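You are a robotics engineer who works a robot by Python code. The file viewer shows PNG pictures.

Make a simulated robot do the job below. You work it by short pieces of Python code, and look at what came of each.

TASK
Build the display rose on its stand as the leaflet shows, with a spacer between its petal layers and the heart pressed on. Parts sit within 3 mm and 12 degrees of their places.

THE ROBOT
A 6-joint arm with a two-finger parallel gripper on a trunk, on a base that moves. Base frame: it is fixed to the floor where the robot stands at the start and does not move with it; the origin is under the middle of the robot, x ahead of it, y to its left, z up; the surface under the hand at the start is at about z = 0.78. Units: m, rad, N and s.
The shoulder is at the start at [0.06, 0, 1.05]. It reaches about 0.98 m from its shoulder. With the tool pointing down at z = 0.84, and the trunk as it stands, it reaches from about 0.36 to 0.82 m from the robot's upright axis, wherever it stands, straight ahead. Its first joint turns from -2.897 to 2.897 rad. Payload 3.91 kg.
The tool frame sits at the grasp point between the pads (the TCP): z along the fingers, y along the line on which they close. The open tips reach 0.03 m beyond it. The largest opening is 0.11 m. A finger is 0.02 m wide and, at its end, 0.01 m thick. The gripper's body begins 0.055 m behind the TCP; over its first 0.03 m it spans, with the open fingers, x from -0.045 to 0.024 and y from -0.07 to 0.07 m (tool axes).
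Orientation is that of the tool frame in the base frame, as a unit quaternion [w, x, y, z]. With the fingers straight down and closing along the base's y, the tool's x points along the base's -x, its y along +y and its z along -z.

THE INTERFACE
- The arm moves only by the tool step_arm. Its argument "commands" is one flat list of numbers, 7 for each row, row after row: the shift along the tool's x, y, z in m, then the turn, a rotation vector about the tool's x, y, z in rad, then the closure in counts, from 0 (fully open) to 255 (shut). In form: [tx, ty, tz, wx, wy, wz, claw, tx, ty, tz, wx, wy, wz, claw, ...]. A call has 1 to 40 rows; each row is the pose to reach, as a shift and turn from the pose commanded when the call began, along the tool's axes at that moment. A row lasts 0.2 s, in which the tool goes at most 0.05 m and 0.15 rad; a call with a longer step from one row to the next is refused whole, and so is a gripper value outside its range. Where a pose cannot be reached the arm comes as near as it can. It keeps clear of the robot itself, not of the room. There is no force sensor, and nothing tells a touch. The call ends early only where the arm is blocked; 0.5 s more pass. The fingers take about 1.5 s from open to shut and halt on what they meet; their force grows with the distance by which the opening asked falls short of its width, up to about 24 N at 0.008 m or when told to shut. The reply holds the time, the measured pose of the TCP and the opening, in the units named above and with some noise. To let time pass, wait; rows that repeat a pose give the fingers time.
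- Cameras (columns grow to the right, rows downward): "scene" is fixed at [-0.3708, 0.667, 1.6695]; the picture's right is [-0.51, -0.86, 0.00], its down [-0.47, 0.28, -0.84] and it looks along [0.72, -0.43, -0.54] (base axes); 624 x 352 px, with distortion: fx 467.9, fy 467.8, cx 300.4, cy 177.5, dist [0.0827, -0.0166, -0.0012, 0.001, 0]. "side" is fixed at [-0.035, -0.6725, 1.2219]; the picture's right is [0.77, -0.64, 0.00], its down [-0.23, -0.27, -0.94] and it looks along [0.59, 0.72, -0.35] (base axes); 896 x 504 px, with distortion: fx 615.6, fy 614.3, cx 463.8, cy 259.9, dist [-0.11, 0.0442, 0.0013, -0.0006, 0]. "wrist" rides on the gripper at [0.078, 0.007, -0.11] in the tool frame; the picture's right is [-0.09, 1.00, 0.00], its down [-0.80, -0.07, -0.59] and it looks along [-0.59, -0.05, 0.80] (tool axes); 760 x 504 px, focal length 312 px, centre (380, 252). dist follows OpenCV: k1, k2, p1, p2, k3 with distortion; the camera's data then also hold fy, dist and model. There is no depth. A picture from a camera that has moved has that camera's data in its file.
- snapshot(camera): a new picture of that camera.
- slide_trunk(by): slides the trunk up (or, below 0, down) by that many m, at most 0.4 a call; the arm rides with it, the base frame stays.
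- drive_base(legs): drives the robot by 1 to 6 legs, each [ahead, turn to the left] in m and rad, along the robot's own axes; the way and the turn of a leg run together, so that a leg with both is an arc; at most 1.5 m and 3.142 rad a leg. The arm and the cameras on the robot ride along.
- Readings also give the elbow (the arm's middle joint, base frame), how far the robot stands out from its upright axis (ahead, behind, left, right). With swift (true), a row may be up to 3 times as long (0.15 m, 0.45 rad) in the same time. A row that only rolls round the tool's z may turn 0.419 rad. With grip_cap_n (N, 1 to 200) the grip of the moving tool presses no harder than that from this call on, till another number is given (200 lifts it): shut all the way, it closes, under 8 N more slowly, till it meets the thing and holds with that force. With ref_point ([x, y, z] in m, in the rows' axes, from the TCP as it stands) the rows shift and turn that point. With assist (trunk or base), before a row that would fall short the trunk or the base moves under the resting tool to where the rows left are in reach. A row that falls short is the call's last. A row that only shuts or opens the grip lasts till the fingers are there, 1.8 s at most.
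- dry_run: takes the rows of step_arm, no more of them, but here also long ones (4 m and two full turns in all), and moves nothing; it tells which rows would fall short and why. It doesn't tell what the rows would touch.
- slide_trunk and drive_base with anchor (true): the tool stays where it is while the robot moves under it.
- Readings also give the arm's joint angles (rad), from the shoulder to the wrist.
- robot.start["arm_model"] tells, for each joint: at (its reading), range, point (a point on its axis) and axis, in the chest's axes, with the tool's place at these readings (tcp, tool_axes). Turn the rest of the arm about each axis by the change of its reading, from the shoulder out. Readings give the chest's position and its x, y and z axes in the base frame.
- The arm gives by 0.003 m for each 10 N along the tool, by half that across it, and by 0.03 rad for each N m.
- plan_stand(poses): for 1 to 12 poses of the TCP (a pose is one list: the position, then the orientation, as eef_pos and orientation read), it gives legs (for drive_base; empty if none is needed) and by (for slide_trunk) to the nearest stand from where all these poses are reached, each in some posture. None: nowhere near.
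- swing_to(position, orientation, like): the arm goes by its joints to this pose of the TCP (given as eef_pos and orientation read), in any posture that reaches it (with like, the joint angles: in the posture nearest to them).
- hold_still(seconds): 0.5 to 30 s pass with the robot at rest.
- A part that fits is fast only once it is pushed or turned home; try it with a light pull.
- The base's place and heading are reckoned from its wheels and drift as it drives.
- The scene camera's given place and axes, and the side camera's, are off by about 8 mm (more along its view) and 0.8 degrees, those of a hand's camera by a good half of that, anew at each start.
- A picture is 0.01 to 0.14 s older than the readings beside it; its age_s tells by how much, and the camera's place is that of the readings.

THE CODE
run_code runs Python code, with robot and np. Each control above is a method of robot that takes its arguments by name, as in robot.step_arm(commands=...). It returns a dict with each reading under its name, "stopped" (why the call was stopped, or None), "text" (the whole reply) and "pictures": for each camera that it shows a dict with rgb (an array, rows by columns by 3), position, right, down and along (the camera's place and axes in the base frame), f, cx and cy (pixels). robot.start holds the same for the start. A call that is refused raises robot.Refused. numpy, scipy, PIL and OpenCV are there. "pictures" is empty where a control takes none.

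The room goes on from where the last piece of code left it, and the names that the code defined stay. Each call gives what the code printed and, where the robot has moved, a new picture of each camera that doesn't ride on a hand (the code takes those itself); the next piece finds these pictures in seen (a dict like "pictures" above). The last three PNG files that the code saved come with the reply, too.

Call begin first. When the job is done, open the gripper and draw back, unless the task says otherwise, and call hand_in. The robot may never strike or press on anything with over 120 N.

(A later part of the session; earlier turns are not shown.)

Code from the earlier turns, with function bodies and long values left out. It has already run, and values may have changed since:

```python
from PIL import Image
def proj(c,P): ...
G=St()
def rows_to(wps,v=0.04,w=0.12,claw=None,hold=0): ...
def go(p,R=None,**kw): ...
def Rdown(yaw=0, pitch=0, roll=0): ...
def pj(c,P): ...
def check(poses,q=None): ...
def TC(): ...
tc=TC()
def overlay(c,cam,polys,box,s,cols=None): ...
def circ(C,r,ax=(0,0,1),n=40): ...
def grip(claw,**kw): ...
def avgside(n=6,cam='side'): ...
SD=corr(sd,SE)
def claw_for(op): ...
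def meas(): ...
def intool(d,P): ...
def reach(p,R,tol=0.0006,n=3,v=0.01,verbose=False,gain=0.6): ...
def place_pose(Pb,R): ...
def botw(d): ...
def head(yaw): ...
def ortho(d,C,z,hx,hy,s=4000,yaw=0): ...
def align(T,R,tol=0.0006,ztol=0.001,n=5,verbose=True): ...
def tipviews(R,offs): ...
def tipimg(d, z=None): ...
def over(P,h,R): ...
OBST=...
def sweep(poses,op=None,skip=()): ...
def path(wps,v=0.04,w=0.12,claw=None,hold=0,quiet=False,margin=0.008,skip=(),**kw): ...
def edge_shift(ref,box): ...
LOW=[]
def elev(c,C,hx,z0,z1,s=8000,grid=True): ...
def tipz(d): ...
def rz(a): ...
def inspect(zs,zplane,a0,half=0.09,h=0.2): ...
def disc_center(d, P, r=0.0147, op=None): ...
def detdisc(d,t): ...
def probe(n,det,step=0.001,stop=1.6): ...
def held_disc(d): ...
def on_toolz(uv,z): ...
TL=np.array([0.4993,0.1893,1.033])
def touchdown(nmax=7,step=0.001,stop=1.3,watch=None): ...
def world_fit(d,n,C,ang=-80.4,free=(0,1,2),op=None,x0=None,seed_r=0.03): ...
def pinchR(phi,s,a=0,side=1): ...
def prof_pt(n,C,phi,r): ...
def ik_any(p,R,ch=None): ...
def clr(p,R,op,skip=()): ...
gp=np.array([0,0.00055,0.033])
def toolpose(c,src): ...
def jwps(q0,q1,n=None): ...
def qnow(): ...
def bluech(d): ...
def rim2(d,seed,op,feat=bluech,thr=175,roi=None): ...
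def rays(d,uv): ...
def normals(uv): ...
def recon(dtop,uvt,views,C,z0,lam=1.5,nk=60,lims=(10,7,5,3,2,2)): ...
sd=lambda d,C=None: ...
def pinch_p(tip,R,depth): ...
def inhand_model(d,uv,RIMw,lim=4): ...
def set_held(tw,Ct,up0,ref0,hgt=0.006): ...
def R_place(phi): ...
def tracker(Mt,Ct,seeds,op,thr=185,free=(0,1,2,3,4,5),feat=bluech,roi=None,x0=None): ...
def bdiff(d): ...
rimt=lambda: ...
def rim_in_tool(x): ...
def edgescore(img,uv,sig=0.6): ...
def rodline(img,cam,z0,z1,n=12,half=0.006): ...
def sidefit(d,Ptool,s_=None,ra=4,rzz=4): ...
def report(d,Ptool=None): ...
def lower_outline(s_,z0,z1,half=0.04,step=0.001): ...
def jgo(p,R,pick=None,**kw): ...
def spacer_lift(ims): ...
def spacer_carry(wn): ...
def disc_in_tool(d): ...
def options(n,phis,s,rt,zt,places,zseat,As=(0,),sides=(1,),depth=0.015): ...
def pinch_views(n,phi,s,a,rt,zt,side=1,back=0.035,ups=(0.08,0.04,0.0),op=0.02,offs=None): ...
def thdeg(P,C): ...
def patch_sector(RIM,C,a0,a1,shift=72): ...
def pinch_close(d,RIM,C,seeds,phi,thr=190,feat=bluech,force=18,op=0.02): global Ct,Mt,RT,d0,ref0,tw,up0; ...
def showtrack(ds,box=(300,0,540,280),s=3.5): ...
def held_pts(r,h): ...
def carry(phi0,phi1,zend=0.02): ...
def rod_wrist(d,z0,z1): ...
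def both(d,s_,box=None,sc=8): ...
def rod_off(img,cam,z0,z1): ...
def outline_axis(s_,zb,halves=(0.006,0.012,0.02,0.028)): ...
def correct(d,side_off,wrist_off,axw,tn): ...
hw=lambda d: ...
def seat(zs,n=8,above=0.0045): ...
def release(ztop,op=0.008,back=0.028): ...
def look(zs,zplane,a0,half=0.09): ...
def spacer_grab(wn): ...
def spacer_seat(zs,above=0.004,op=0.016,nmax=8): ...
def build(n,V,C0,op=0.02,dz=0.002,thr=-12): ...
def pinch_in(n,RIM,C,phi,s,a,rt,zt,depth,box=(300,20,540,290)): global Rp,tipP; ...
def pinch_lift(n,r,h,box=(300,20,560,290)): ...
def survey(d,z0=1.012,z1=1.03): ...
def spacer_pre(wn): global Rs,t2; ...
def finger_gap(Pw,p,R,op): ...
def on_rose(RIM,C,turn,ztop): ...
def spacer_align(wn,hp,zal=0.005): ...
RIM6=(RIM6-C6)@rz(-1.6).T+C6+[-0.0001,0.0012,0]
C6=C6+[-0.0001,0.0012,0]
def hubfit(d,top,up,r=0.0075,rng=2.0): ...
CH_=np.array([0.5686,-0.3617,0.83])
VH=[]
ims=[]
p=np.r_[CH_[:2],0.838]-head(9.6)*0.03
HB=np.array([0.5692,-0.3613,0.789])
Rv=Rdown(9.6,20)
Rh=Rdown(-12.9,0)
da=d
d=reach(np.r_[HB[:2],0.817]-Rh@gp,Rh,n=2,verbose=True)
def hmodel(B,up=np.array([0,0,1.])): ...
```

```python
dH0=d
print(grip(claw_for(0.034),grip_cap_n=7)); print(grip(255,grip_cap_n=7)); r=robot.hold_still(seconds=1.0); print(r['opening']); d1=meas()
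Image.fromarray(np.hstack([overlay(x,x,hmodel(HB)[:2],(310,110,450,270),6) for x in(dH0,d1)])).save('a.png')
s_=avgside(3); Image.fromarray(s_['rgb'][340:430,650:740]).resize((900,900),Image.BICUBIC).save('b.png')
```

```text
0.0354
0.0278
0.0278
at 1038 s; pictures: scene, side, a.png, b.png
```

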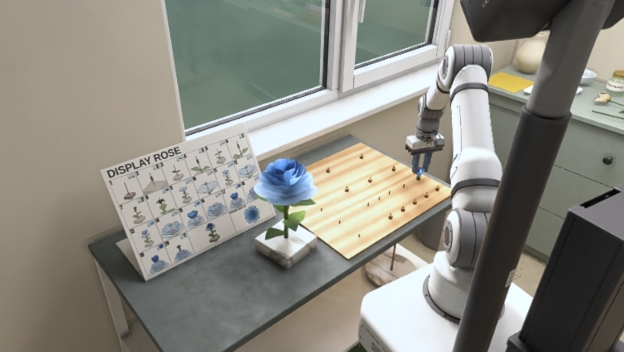

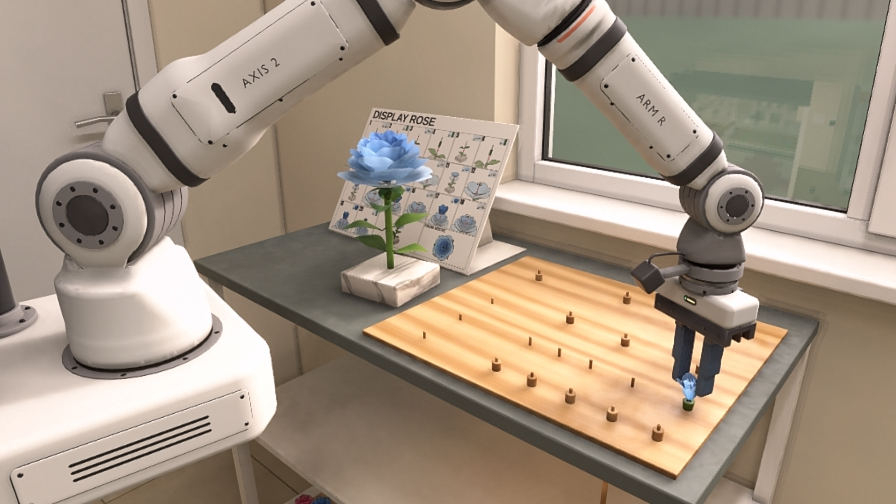

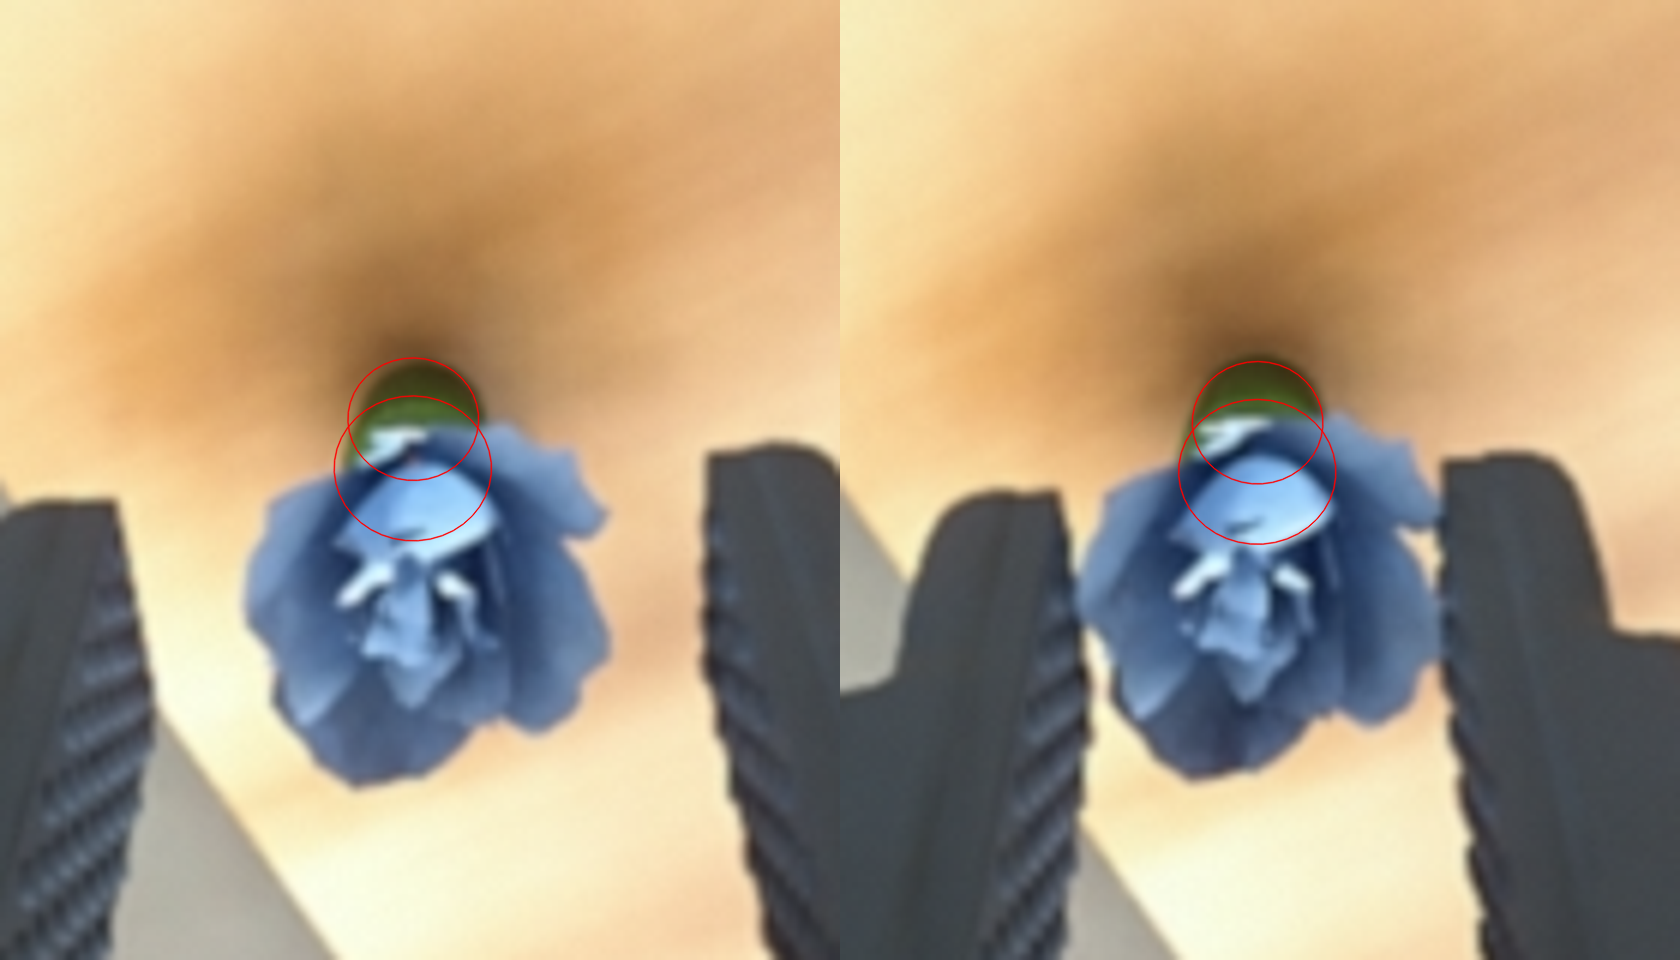

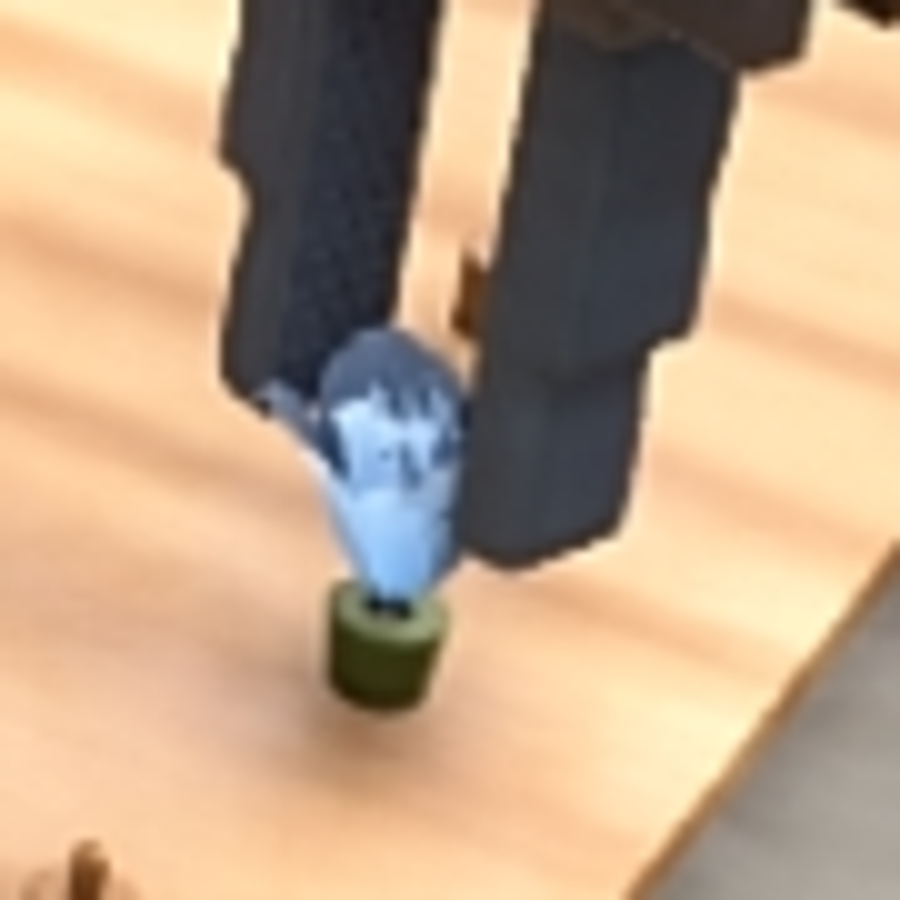

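```python
print(grip(255,grip_cap_n=15)); dH1=meas()
budw=edge_shift(dH1,(362,186,400,232))
def cap_px(d,box=(360,155,400,190)):
    im=d['rgb'][box[1]:box[3],box[0]:box[2]].astype('f4'); g=im[...,1]-0.5*(im[...,0]+im[...,2]); m=np.clip(np.minimum(im[...,1]-im[...,0]*0.98,im[...,1]-im[...,2])/4,0,1)
    yy,xx=np.mgrid[box[1]:box[3],box[0]:box[2]]; return (round(float((xx*m).sum()/m.sum()+0.5),1),round(float((yy*m).sum()/m.sum()+0.5),1),int(m.sum()))
hwatch=lambda d:(budw(d),cap_px(d))
print(hwatch(dH0),hwatch(d1),hwatch(dH1))
for dz in(0.002,0.003,0.004,0.005,0.01):
    go(G.p+[0,0,dz],v=0.002,hold=1,quiet=True); d=meas(); print(G.last['opening'],tipz(d).round(4),hwatch(d))
    if G.last['opening']<0.024: raise RuntimeError('slip')
robot.hold_still(seconds=1.5); d=meas(); print(hwatch(d))
Bt=intool(dH0,HB)+[0,0.0001,0]; print(Bt)
Image.fromarray(np.hstack([overlay(x,tc,hmodel(Bt,np.array([0,0,-1.]))[:2],(310,110,450,270),6) for x in(dH1,d)])).save('a.png')
```

```text
0.0274
((0.7, 1.3, 0.96), (378.5, 179.3, 131)) ((-0.0, 0.0, 1.0), (378.0, 178.1, 128)) ((-0.0, 0.0, 1.0), (377.9, 178.0, 128))
0.0274 0.8224 ((-0.0, 0.0, 1.0), (378.1, 178.0, 129))
0.0274 0.8261 ((0.0, 0.0, 1.0), (378.0, 178.1, 118))
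0.0274 0.8302 ((0.0, 0.0, 1.0), (377.8, 178.2, 116))
0.0274 0.8357 ((0.0, 0.0, 0.99), (378.0, 178.3, 115))
0.0274 0.845 ((0.0, 0.0, 0.99), (377.6, 178.5, 122))
((0.0, 0.0, 0.99), (377.7, 178.4, 122))
[0.0002 0.     0.061 ]
at 1045 s; pictures: scene, side, a.png
```

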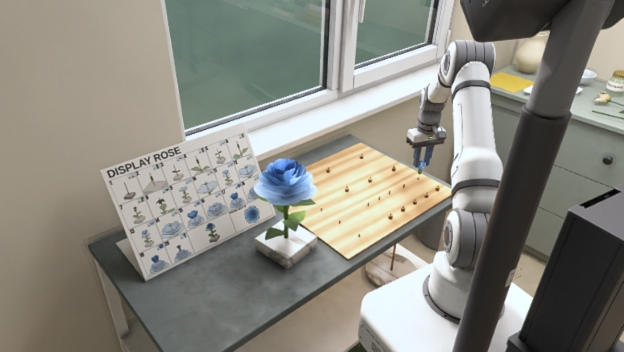

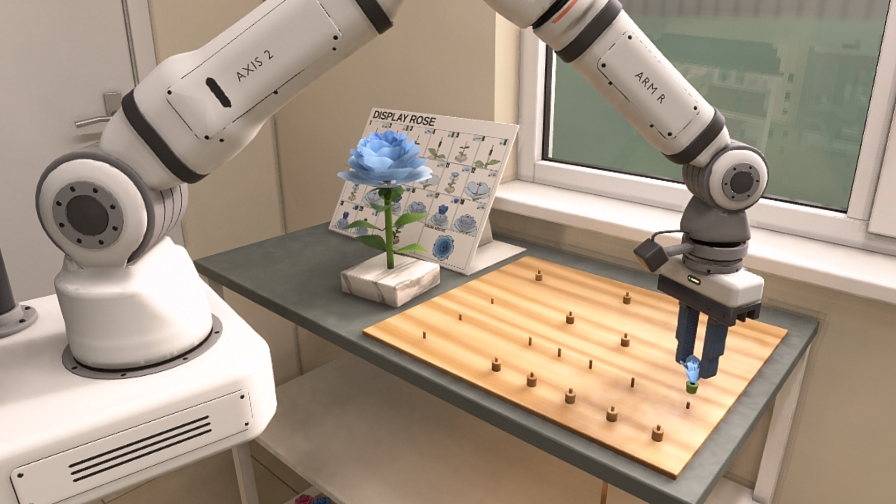

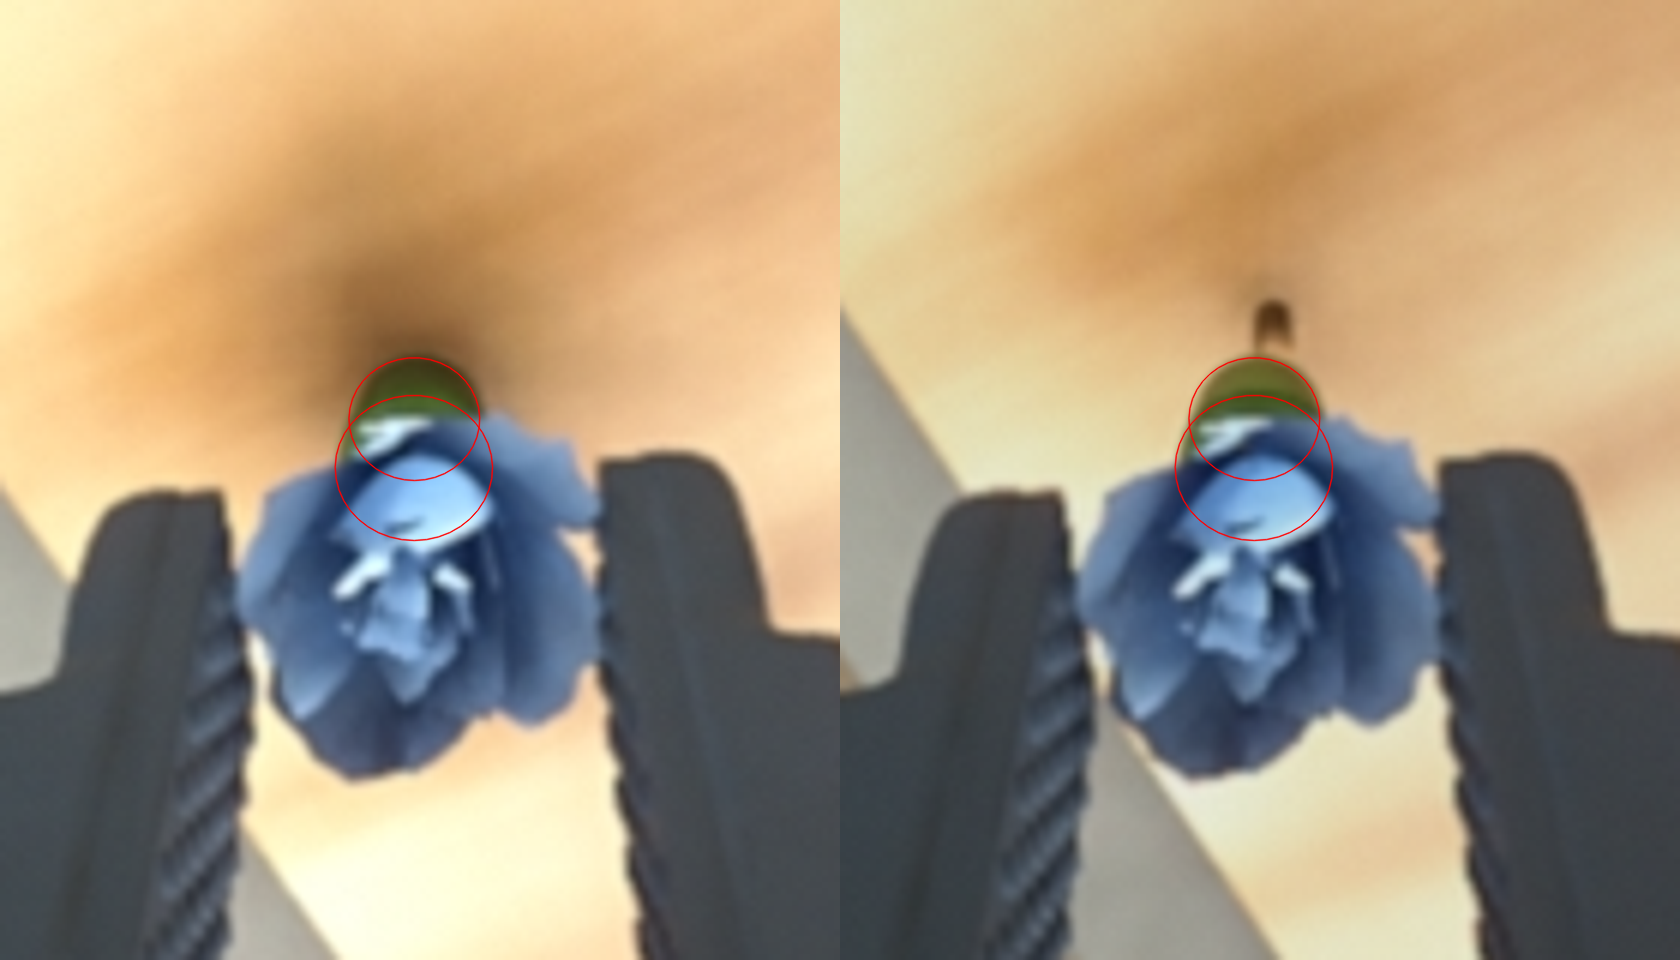

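```python
G.bot=Bt.copy(); G.up=np.array([0,0,-1.]); G.top=G.bot+G.up*0.011
G.held=np.vstack([G.bot]+[G.bot+np.array([r*np.cos(a),r*np.sin(a),-h]) for a in np.radians(range(0,360,45)) for r,h in[(0.007,0),(0.015,0.03)]])
d=meas(); h0=hwatch(d); print(h0,G.last['opening'])
go(G.p+[0,0,0.05],v=0.012,hold=1,quiet=True)
del OBST['H']; G.skip=set()
d=meas(); print(hwatch(d),G.last['opening'])
Rp=Rdown(-4.3,0)
wps=[(place_pose([0.54,-0.30,1.09],Rh),Rh),(place_pose([0.49,0.0,1.09],Rp),Rp),(place_pose(np.r_[TL[:2]-[0.012,0.003],1.085],Rp),Rp)]
poses,_=rows_to(wps,0.022,0.07); bad,Q=check(poses); print(len(poses),bad,Q[-1].round(2),sweep(poses))
```

```text
((0.0, 0.0, 0.99), (377.6, 178.5, 124)) 0.0274
((0.0, 0.0, 0.99), (369.3, 172.9, 349)) 0.0274
34 None [-0.41  0.18  0.    1.77  0.    1.19  0.48] [(0.027, 'rose'), (0.051, 'rod'), (0.0874, 'board')]
at 1046 s; pictures: scene, side
```

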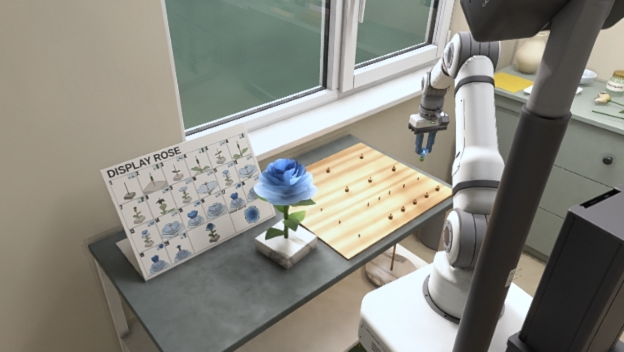

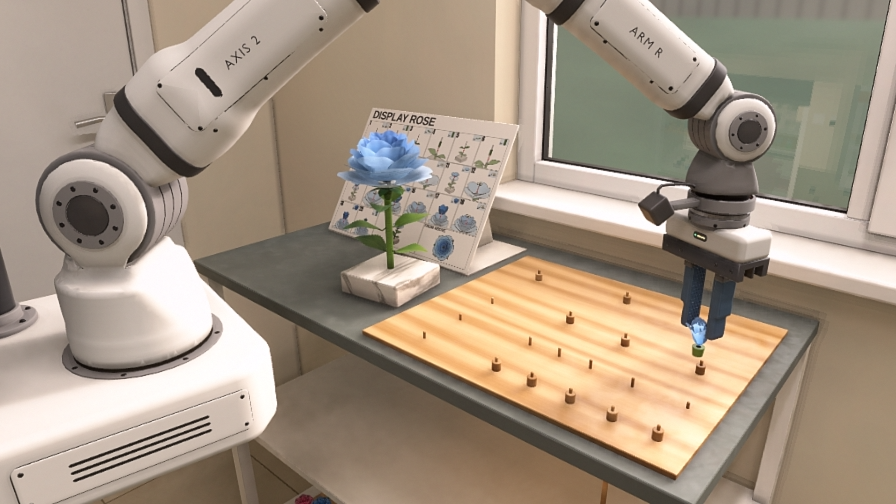

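```python
path(wps,v=0.022,w=0.07,hold=2,quiet=True)
d=meas(); print(hwatch(d),G.last['opening'],((botw(d)-TL)*1000).round(1))
Image.fromarray(d['rgb']).save('a.png')
u=pj(tc,G.bot).astype(int)
Image.fromarray(overlay(d,tc,hmodel(G.bot,G.up)+[intool(d,TL)],(u[0]-70,u[1]-90,u[0]+70,u[1]+90),6)).save('b.png')
```

```text
((0.2, 0.4, 0.81), (377.3, 177.0, 194)) 0.0274 [-9.3  0.  53. ]
at 1053 s; pictures: scene, side, a.png, b.png
```

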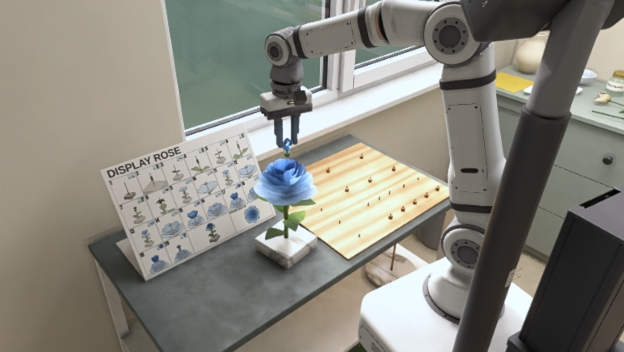

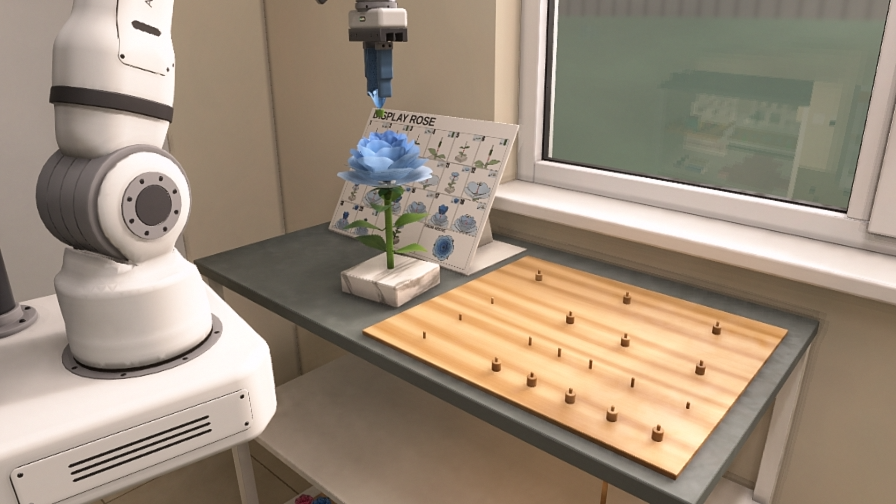

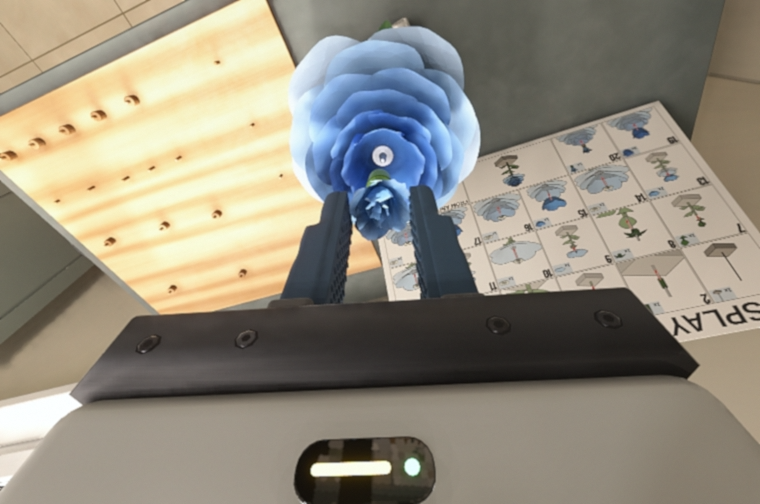

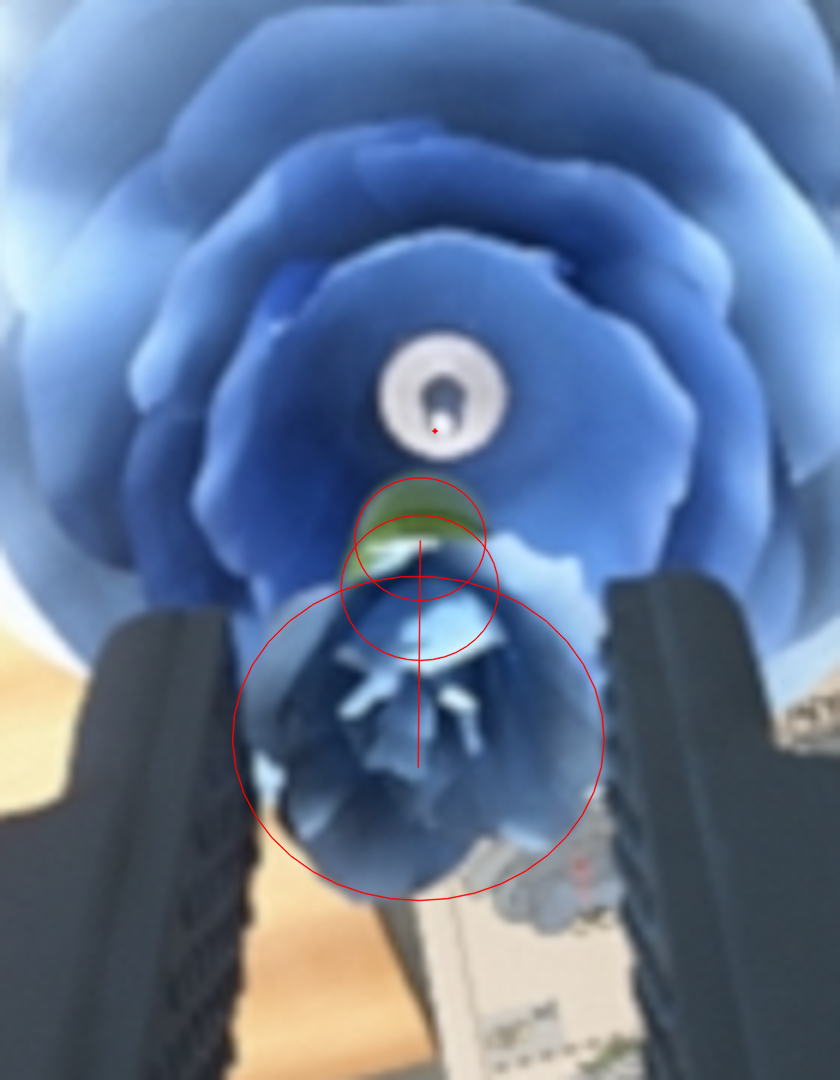

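```python
G.held=np.zeros((0,3)); G.skip={'rod','rose'}
ds,im=tipviews(Rp,[np.array([0,0,0.04]),np.array([0,0,0.03]),np.array([0.002,0,0.022]),np.array([0.005,0,0.014])])
for d in ds: print(((botw(d)-TL)*1000).round(1),hwatch(d))
im2=np.hstack([tipimg(d,1.0225) for d in ds])
Image.fromarray(np.vstack([im,im2])).save('a.png')
d=ds[-1]
Image.fromarray(overlay(d,tc,hmodel(G.bot,G.up)+[intool(d,TL)],(u[0]-50,u[1]-50,u[0]+50,u[1]+50),9)).save('b.png')
```

```text
[ 2.7  2.3 41.5] ((0.2, 0.4, 0.81), (377.4, 177.1, 183))
[ 2.4  2.2 31. ] ((0.2, 0.4, 0.81), (377.2, 177.1, 194))
[ 4.3  1.8 23.3] ((0.2, 0.4, 0.81), (376.9, 177.2, 196))
[ 7.9  0.8 15.4] ((0.2, 0.4, 0.82), (376.9, 177.3, 194))
at 1056 s; pictures: scene, side, a.png, b.png
```

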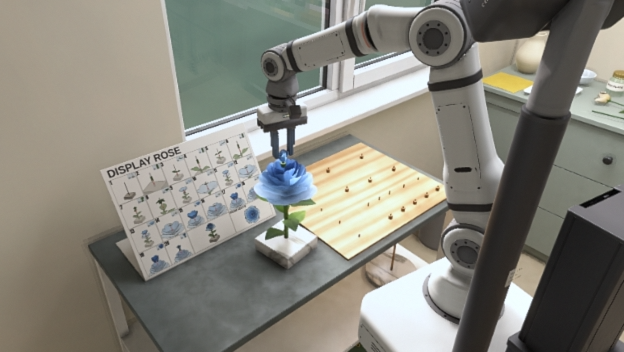

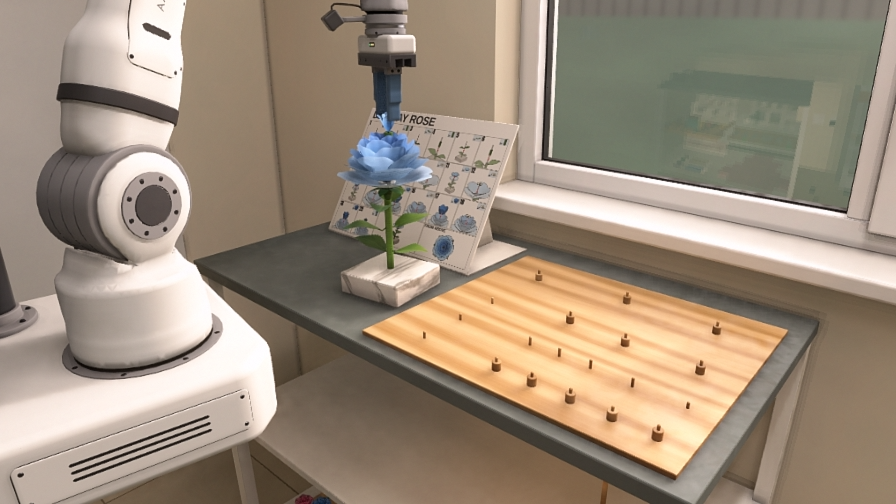

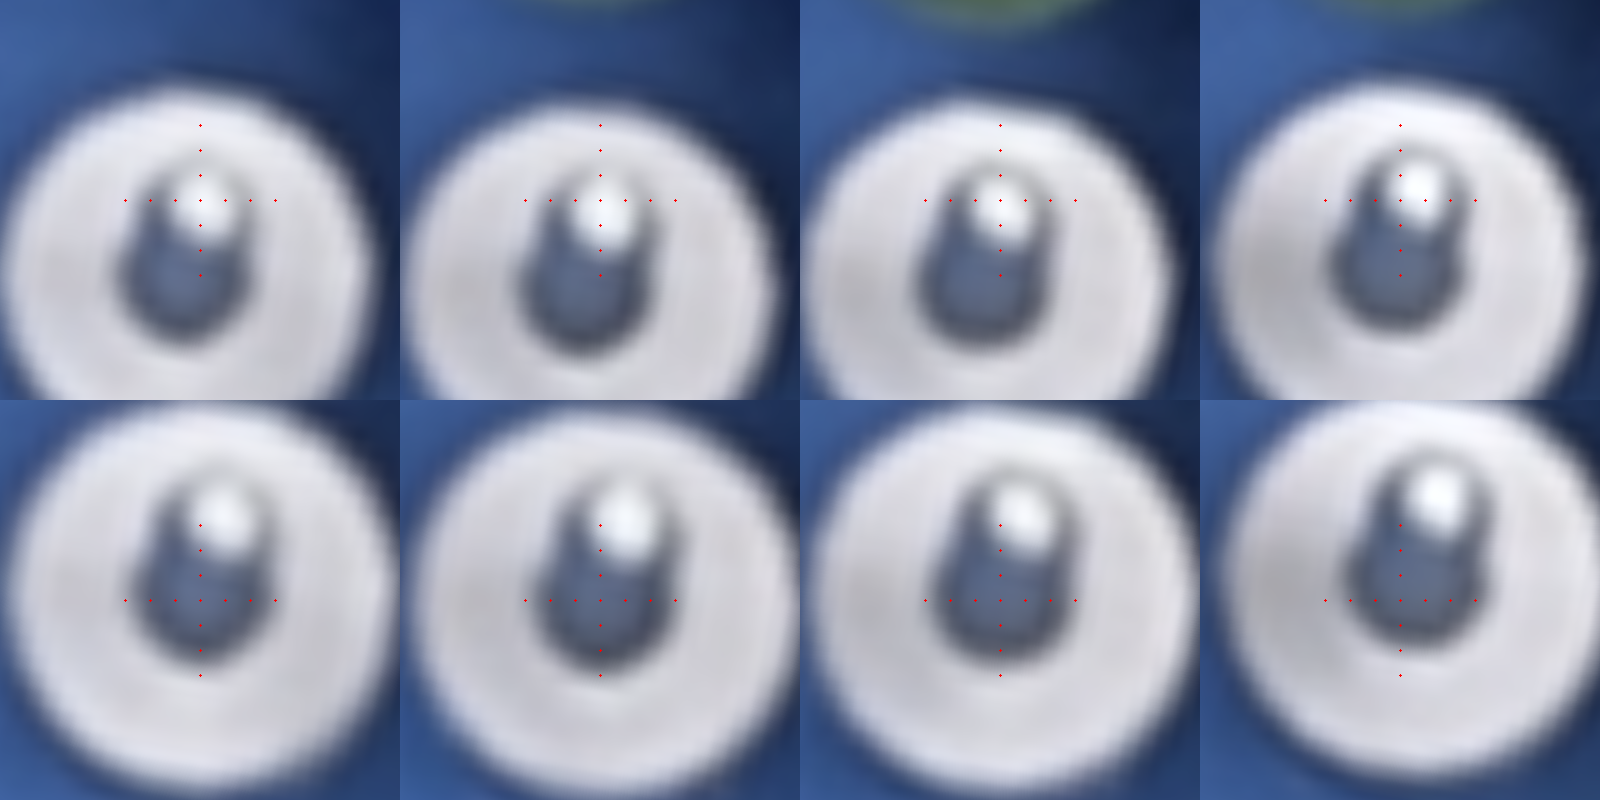

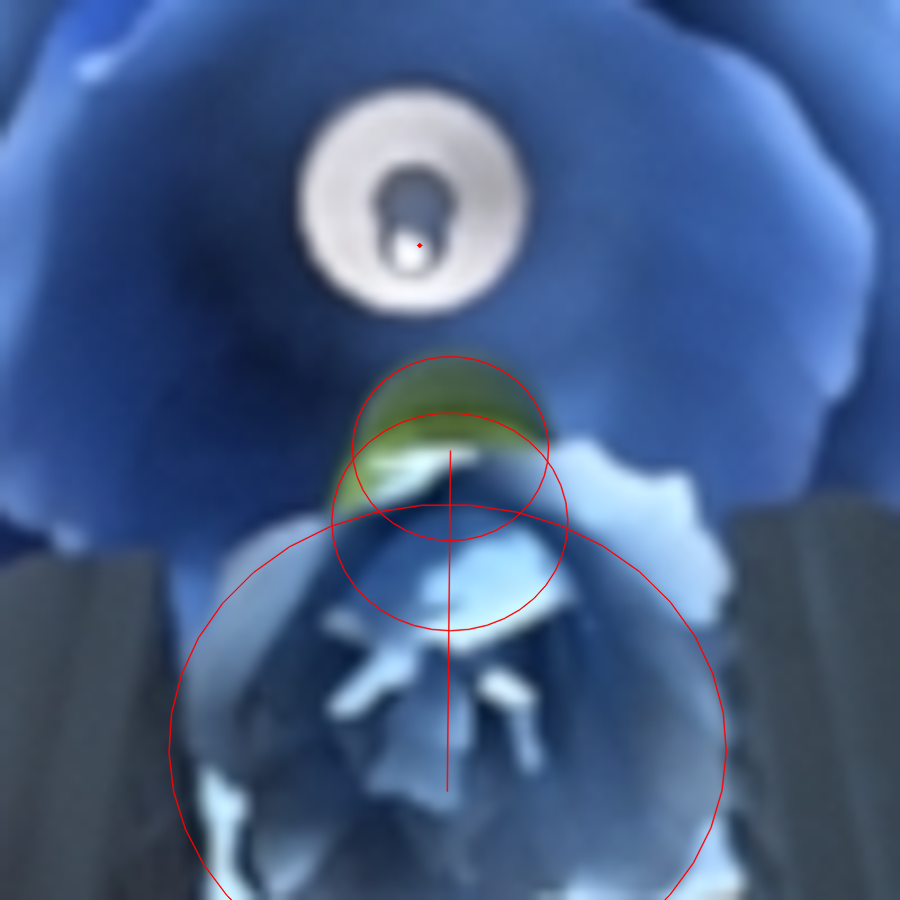

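```python
d=align(TL+[0,-0.0001,0.008],Rp,n=3)
d=align(TL+[0,-0.0001,0.003],Rp,n=5,tol=0.0005)
print(hwatch(d),G.last['opening'])
s_=avgside(4); v=proj(SD,TL).astype(int)
Hm=[d['tp']+P@d['tR'].T for P in hmodel(G.bot,G.up)]
Image.fromarray(np.hstack([overlay(d,tc,hmodel(G.bot,G.up)+[intool(d,TL)],(u[0]-50,u[1]-50,u[0]+50,u[1]+50),9),overlay(s_,SD,[Hm[3],TL],(v[0]-40,v[1]-55,v[0]+40,v[1]+35),10)])).save('a.png')
```

```text
off [-7.9 -0.9 -7.4] [ 1. -5.  2.]
  off [-0.1 -0.6 -0.4] [ 1. -4.  1.]
  off [-0.1 -0.6 -5.4] [ 1. -4.  1.]
  off [1.  0.1 0.6] [ 1. -5.  1.]
  off [ 0.8 -0.7 -0.4] [ 1. -5.  1.]
  off [-0.3  0.1  0.7] [ 1. -6.  2.]
((0.2, 0.4, 0.81), (376.8, 177.1, 196)) 0.0274
at 1059 s; pictures: scene, side, a.png
```

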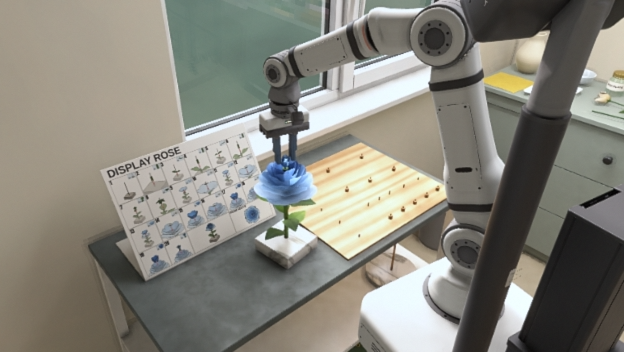

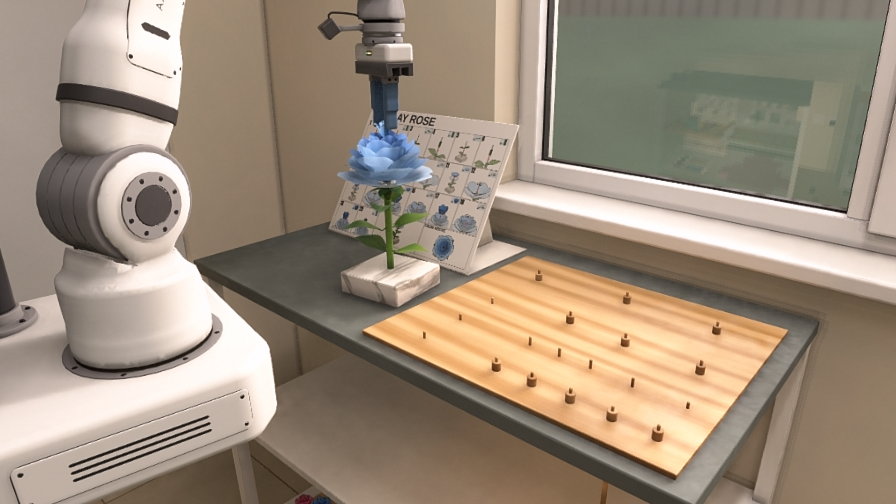

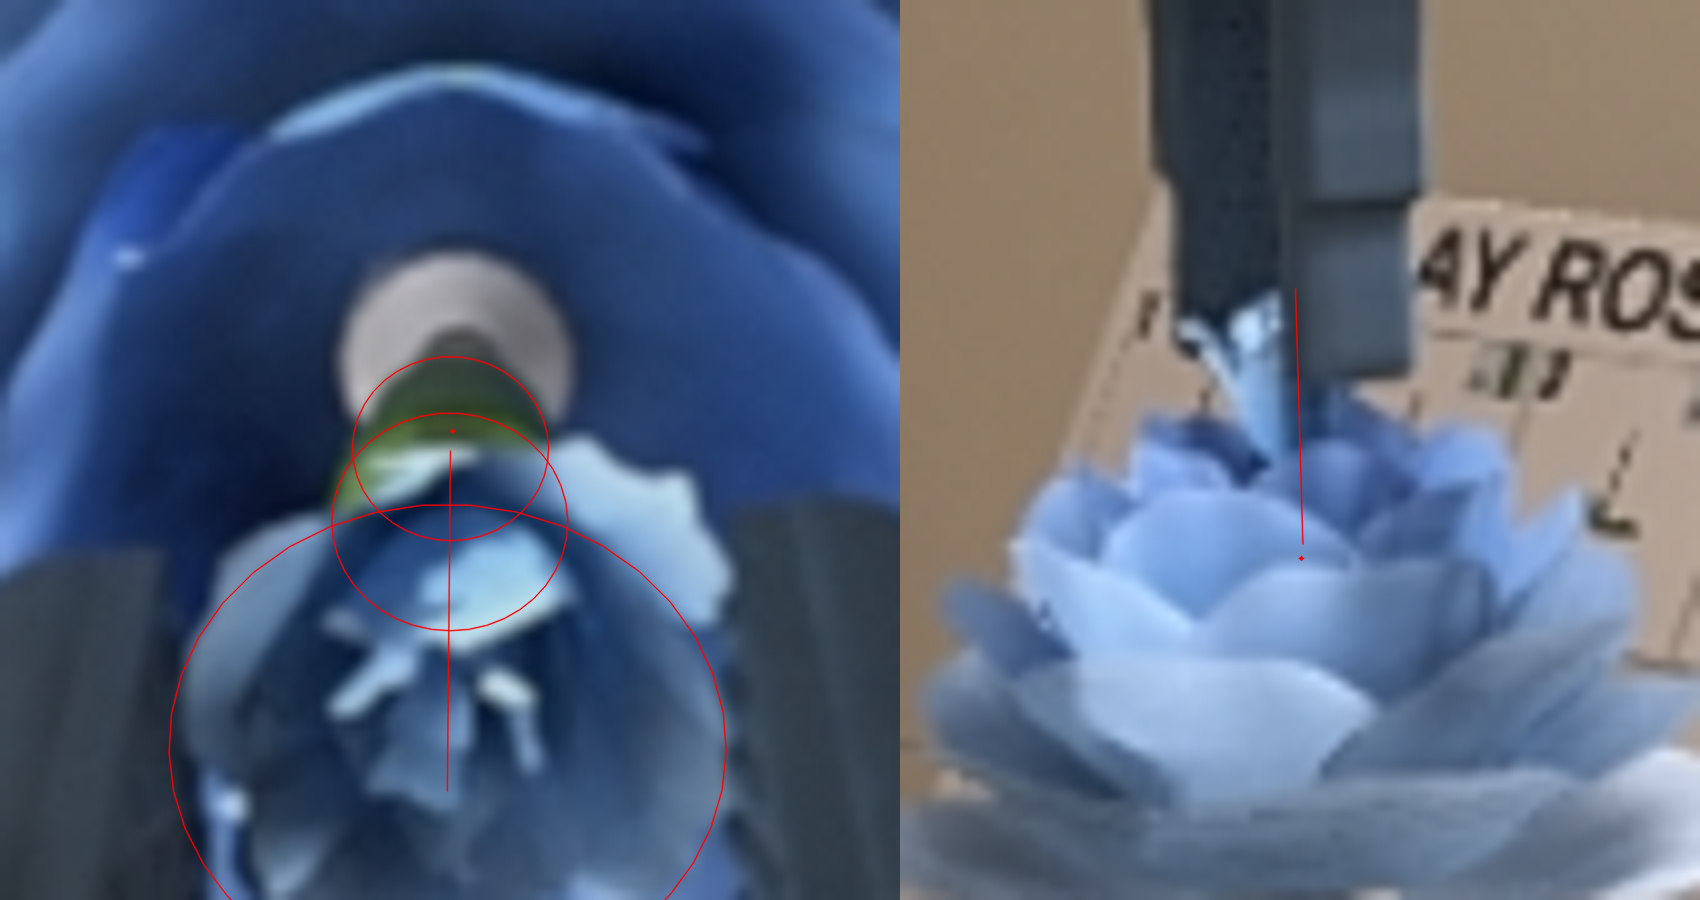

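```python
def hstep(dz,n=1,corr=0.0):
    ims=[]
    d=meas()
    for i in range(n):
        e=TL[:2]-botw(d)[:2]
        go(G.p+np.r_[e*corr,-dz],v=0.002,hold=1,quiet=True); d=meas()
        df=(botw(d)-(G.p+G.R@G.bot))*1000
        print(((botw(d)-TL)*1000).round(1),'lag',df.round(1),hwatch(d),G.last['opening'],G.last['stopped'])
        ims.append(overlay(d,tc,hmodel(G.bot,G.up)[:1]+[intool(d,TL)],(u[0]-40,u[1]-45,u[0]+40,u[1]+55),6))
    Image.fromarray(np.hstack(ims[-4:])).save('a.png'); return d
print('lag',((botw(d)-(G.p+G.R@G.bot))*1000).round(1))
d=hstep(0.0015,4)
```

```text
lag [1.9 1.5 0.7]
[ 0.1 -0.9  0.8] lag [1.7 0.8 0.7] ((0.1, 0.6, 0.81), (377.3, 176.6, 225)) 0.0274 None
[ 0.6 -0.5 -0.2] lag [2.2 1.2 1.2] ((0.1, 0.6, 0.8), (377.4, 176.4, 216)) 0.0274 None
[ 0.8 -0.9 -1.4] lag [2.5 0.8 1.6] ((0.1, 0.6, 0.81), (377.6, 176.3, 212)) 0.0274 None
[ 0.3 -0.3 -2.1] lag [1.9 1.4 2.3] ((0.1, 0.6, 0.8), (377.5, 176.2, 205)) 0.0274 None
at 1061 s; pictures: scene, side, a.png
```

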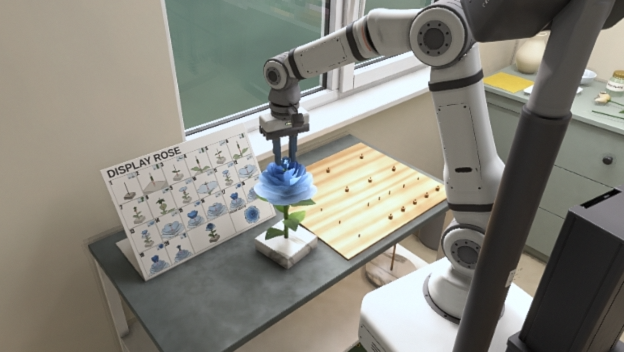

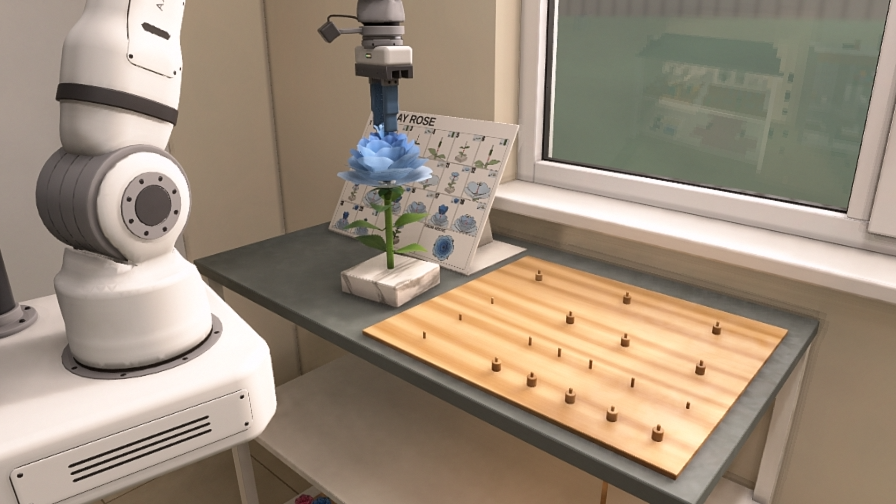

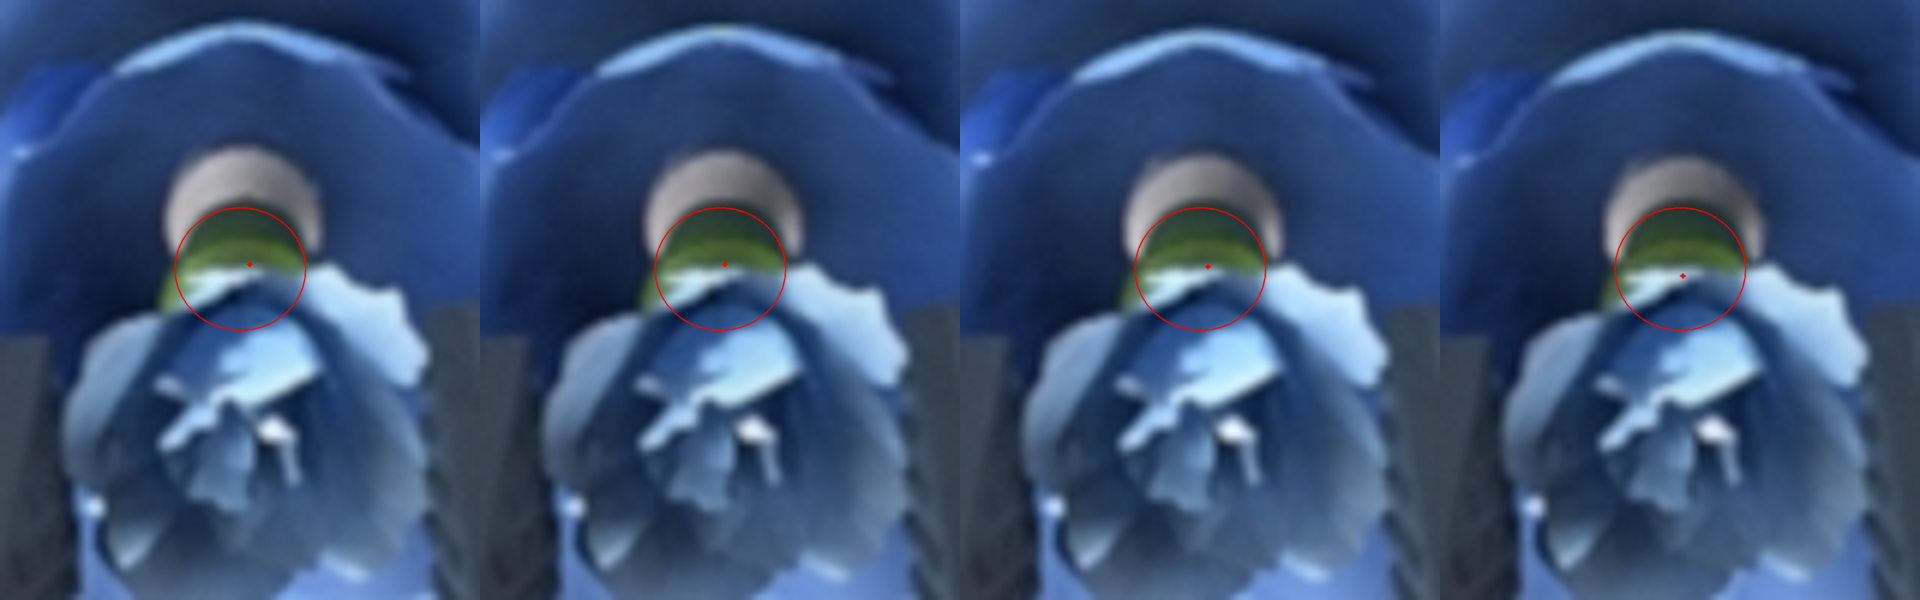

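```python
d=hstep(0.0012,3)
```

```text
[ 0.3  0.  -2.4] lag [2.  1.7 3.2] ((0.1, 0.6, 0.8), (377.7, 176.1, 205)) 0.0274 None
[ 0.9  0.3 -3.1] lag [2.5 2.  3.8] ((0.1, 0.6, 0.8), (377.7, 176.1, 204)) 0.0274 None
at [0.4979 0.1876 1.086 ] err mm [1.4 3.1 3.8] rot [-0.002  0.002 -0.001] open 0.0274 t 1062.2
[ 0.5  0.3 -4.1] lag [2.1 2.  3.9] ((0.1, 0.6, 0.8), (377.7, 176.1, 206)) 0.0274 None
at 1062 s; pictures: scene, side, a.png
```

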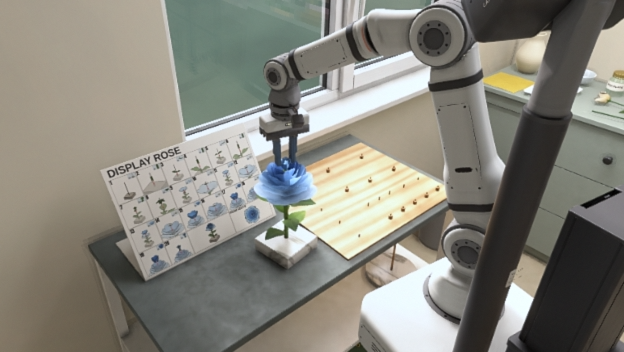

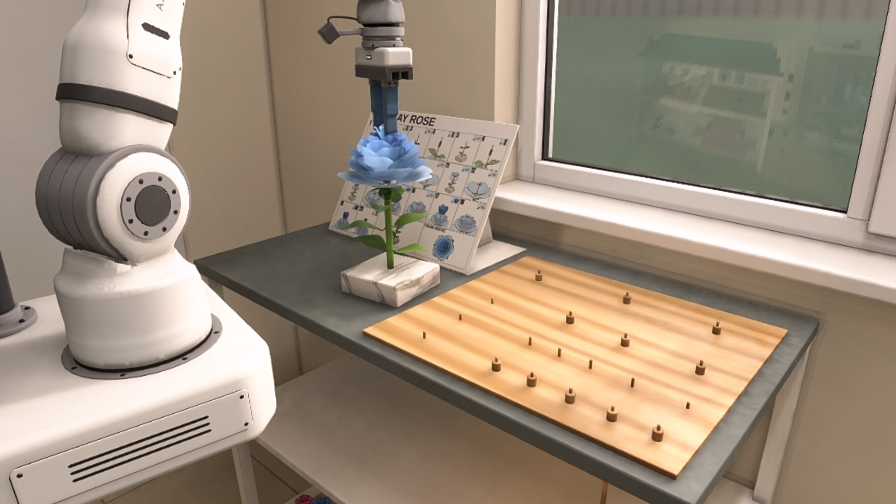

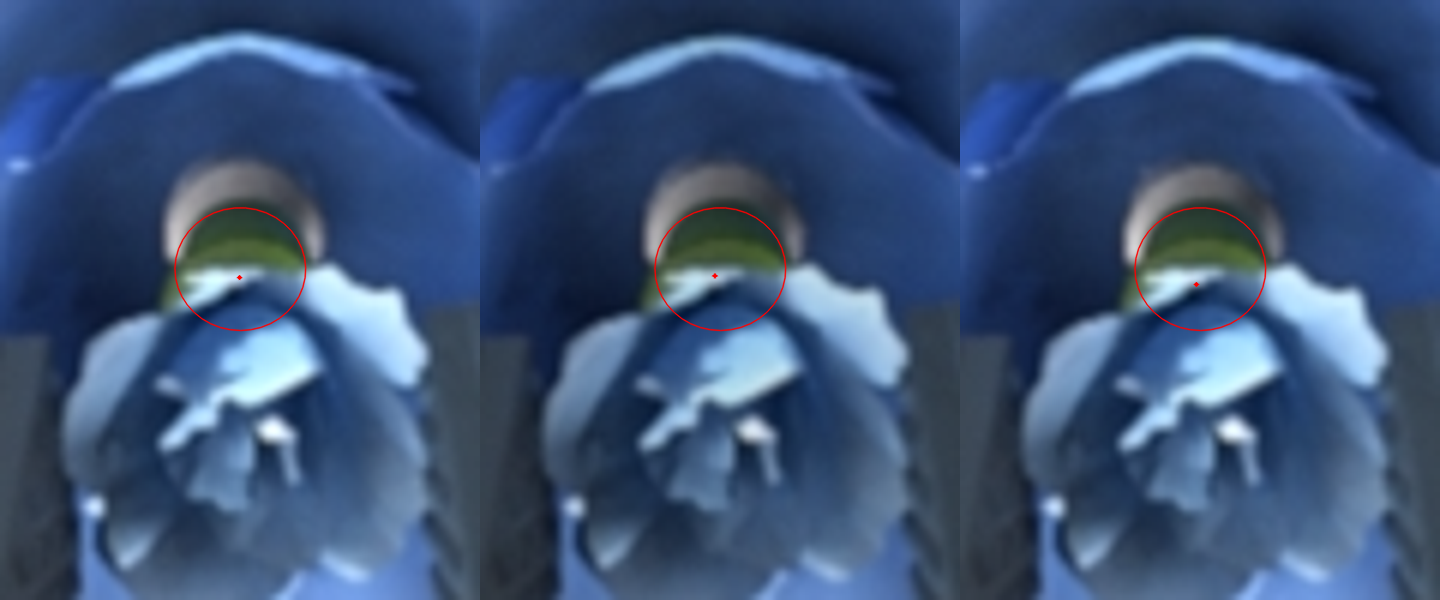

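```python
P6w=on_rose(RIM6,C6,396.2-278.0,1.022)
for dz in (0,0.002,0.004,0.006,0.007):
    print(dz,finger_gap(P6w,d['tp']-[0,0,dz],d['tR'],0.0274),finger_gap(P6w,d['tp']-[0,0,dz],d['tR'],0.0315))
d=hstep(0.0012,2)
Image.fromarray(overlay(d,d,list(P6w[::2]),(u[0]-70,u[1]-55,u[0]+70,u[1]+85),7)).save('b.png')
```

```text
0 [1.9 1.8] [1.1 1.7]
0.002 [1.6 0.8] [-0.3 -0.1]
0.004 [ 1.6 -0.2] [-0.3 -0.6]
0.006 [ 0.7 -1.2] [-0.3 -1.2]
0.007 [ 0.1 -1.6] [-0.6 -1.6]
at [0.4979 0.1876 1.0848] err mm [1.4 3.1 4.8] rot [-0.002  0.002 -0.001] open 0.0274 t 1062.7
[ 0.7  0.3 -4.3] lag [2.3 2.  4.9] ((0.1, 0.6, 0.8), (377.8, 176.1, 206)) 0.0274 None
at [0.4979 0.1876 1.0836] err mm [3.1 1.6 4.8] rot [-0.004  0.004 -0.001] open 0.0274 t 1063.2
[ 0.8 -0.3 -6.3] lag [2.5 1.4 4.1] ((0.1, 0.6, 0.8), (377.9, 176.0, 189)) 0.0274 None
at 1063 s; pictures: scene, side, a.png, b.png
```

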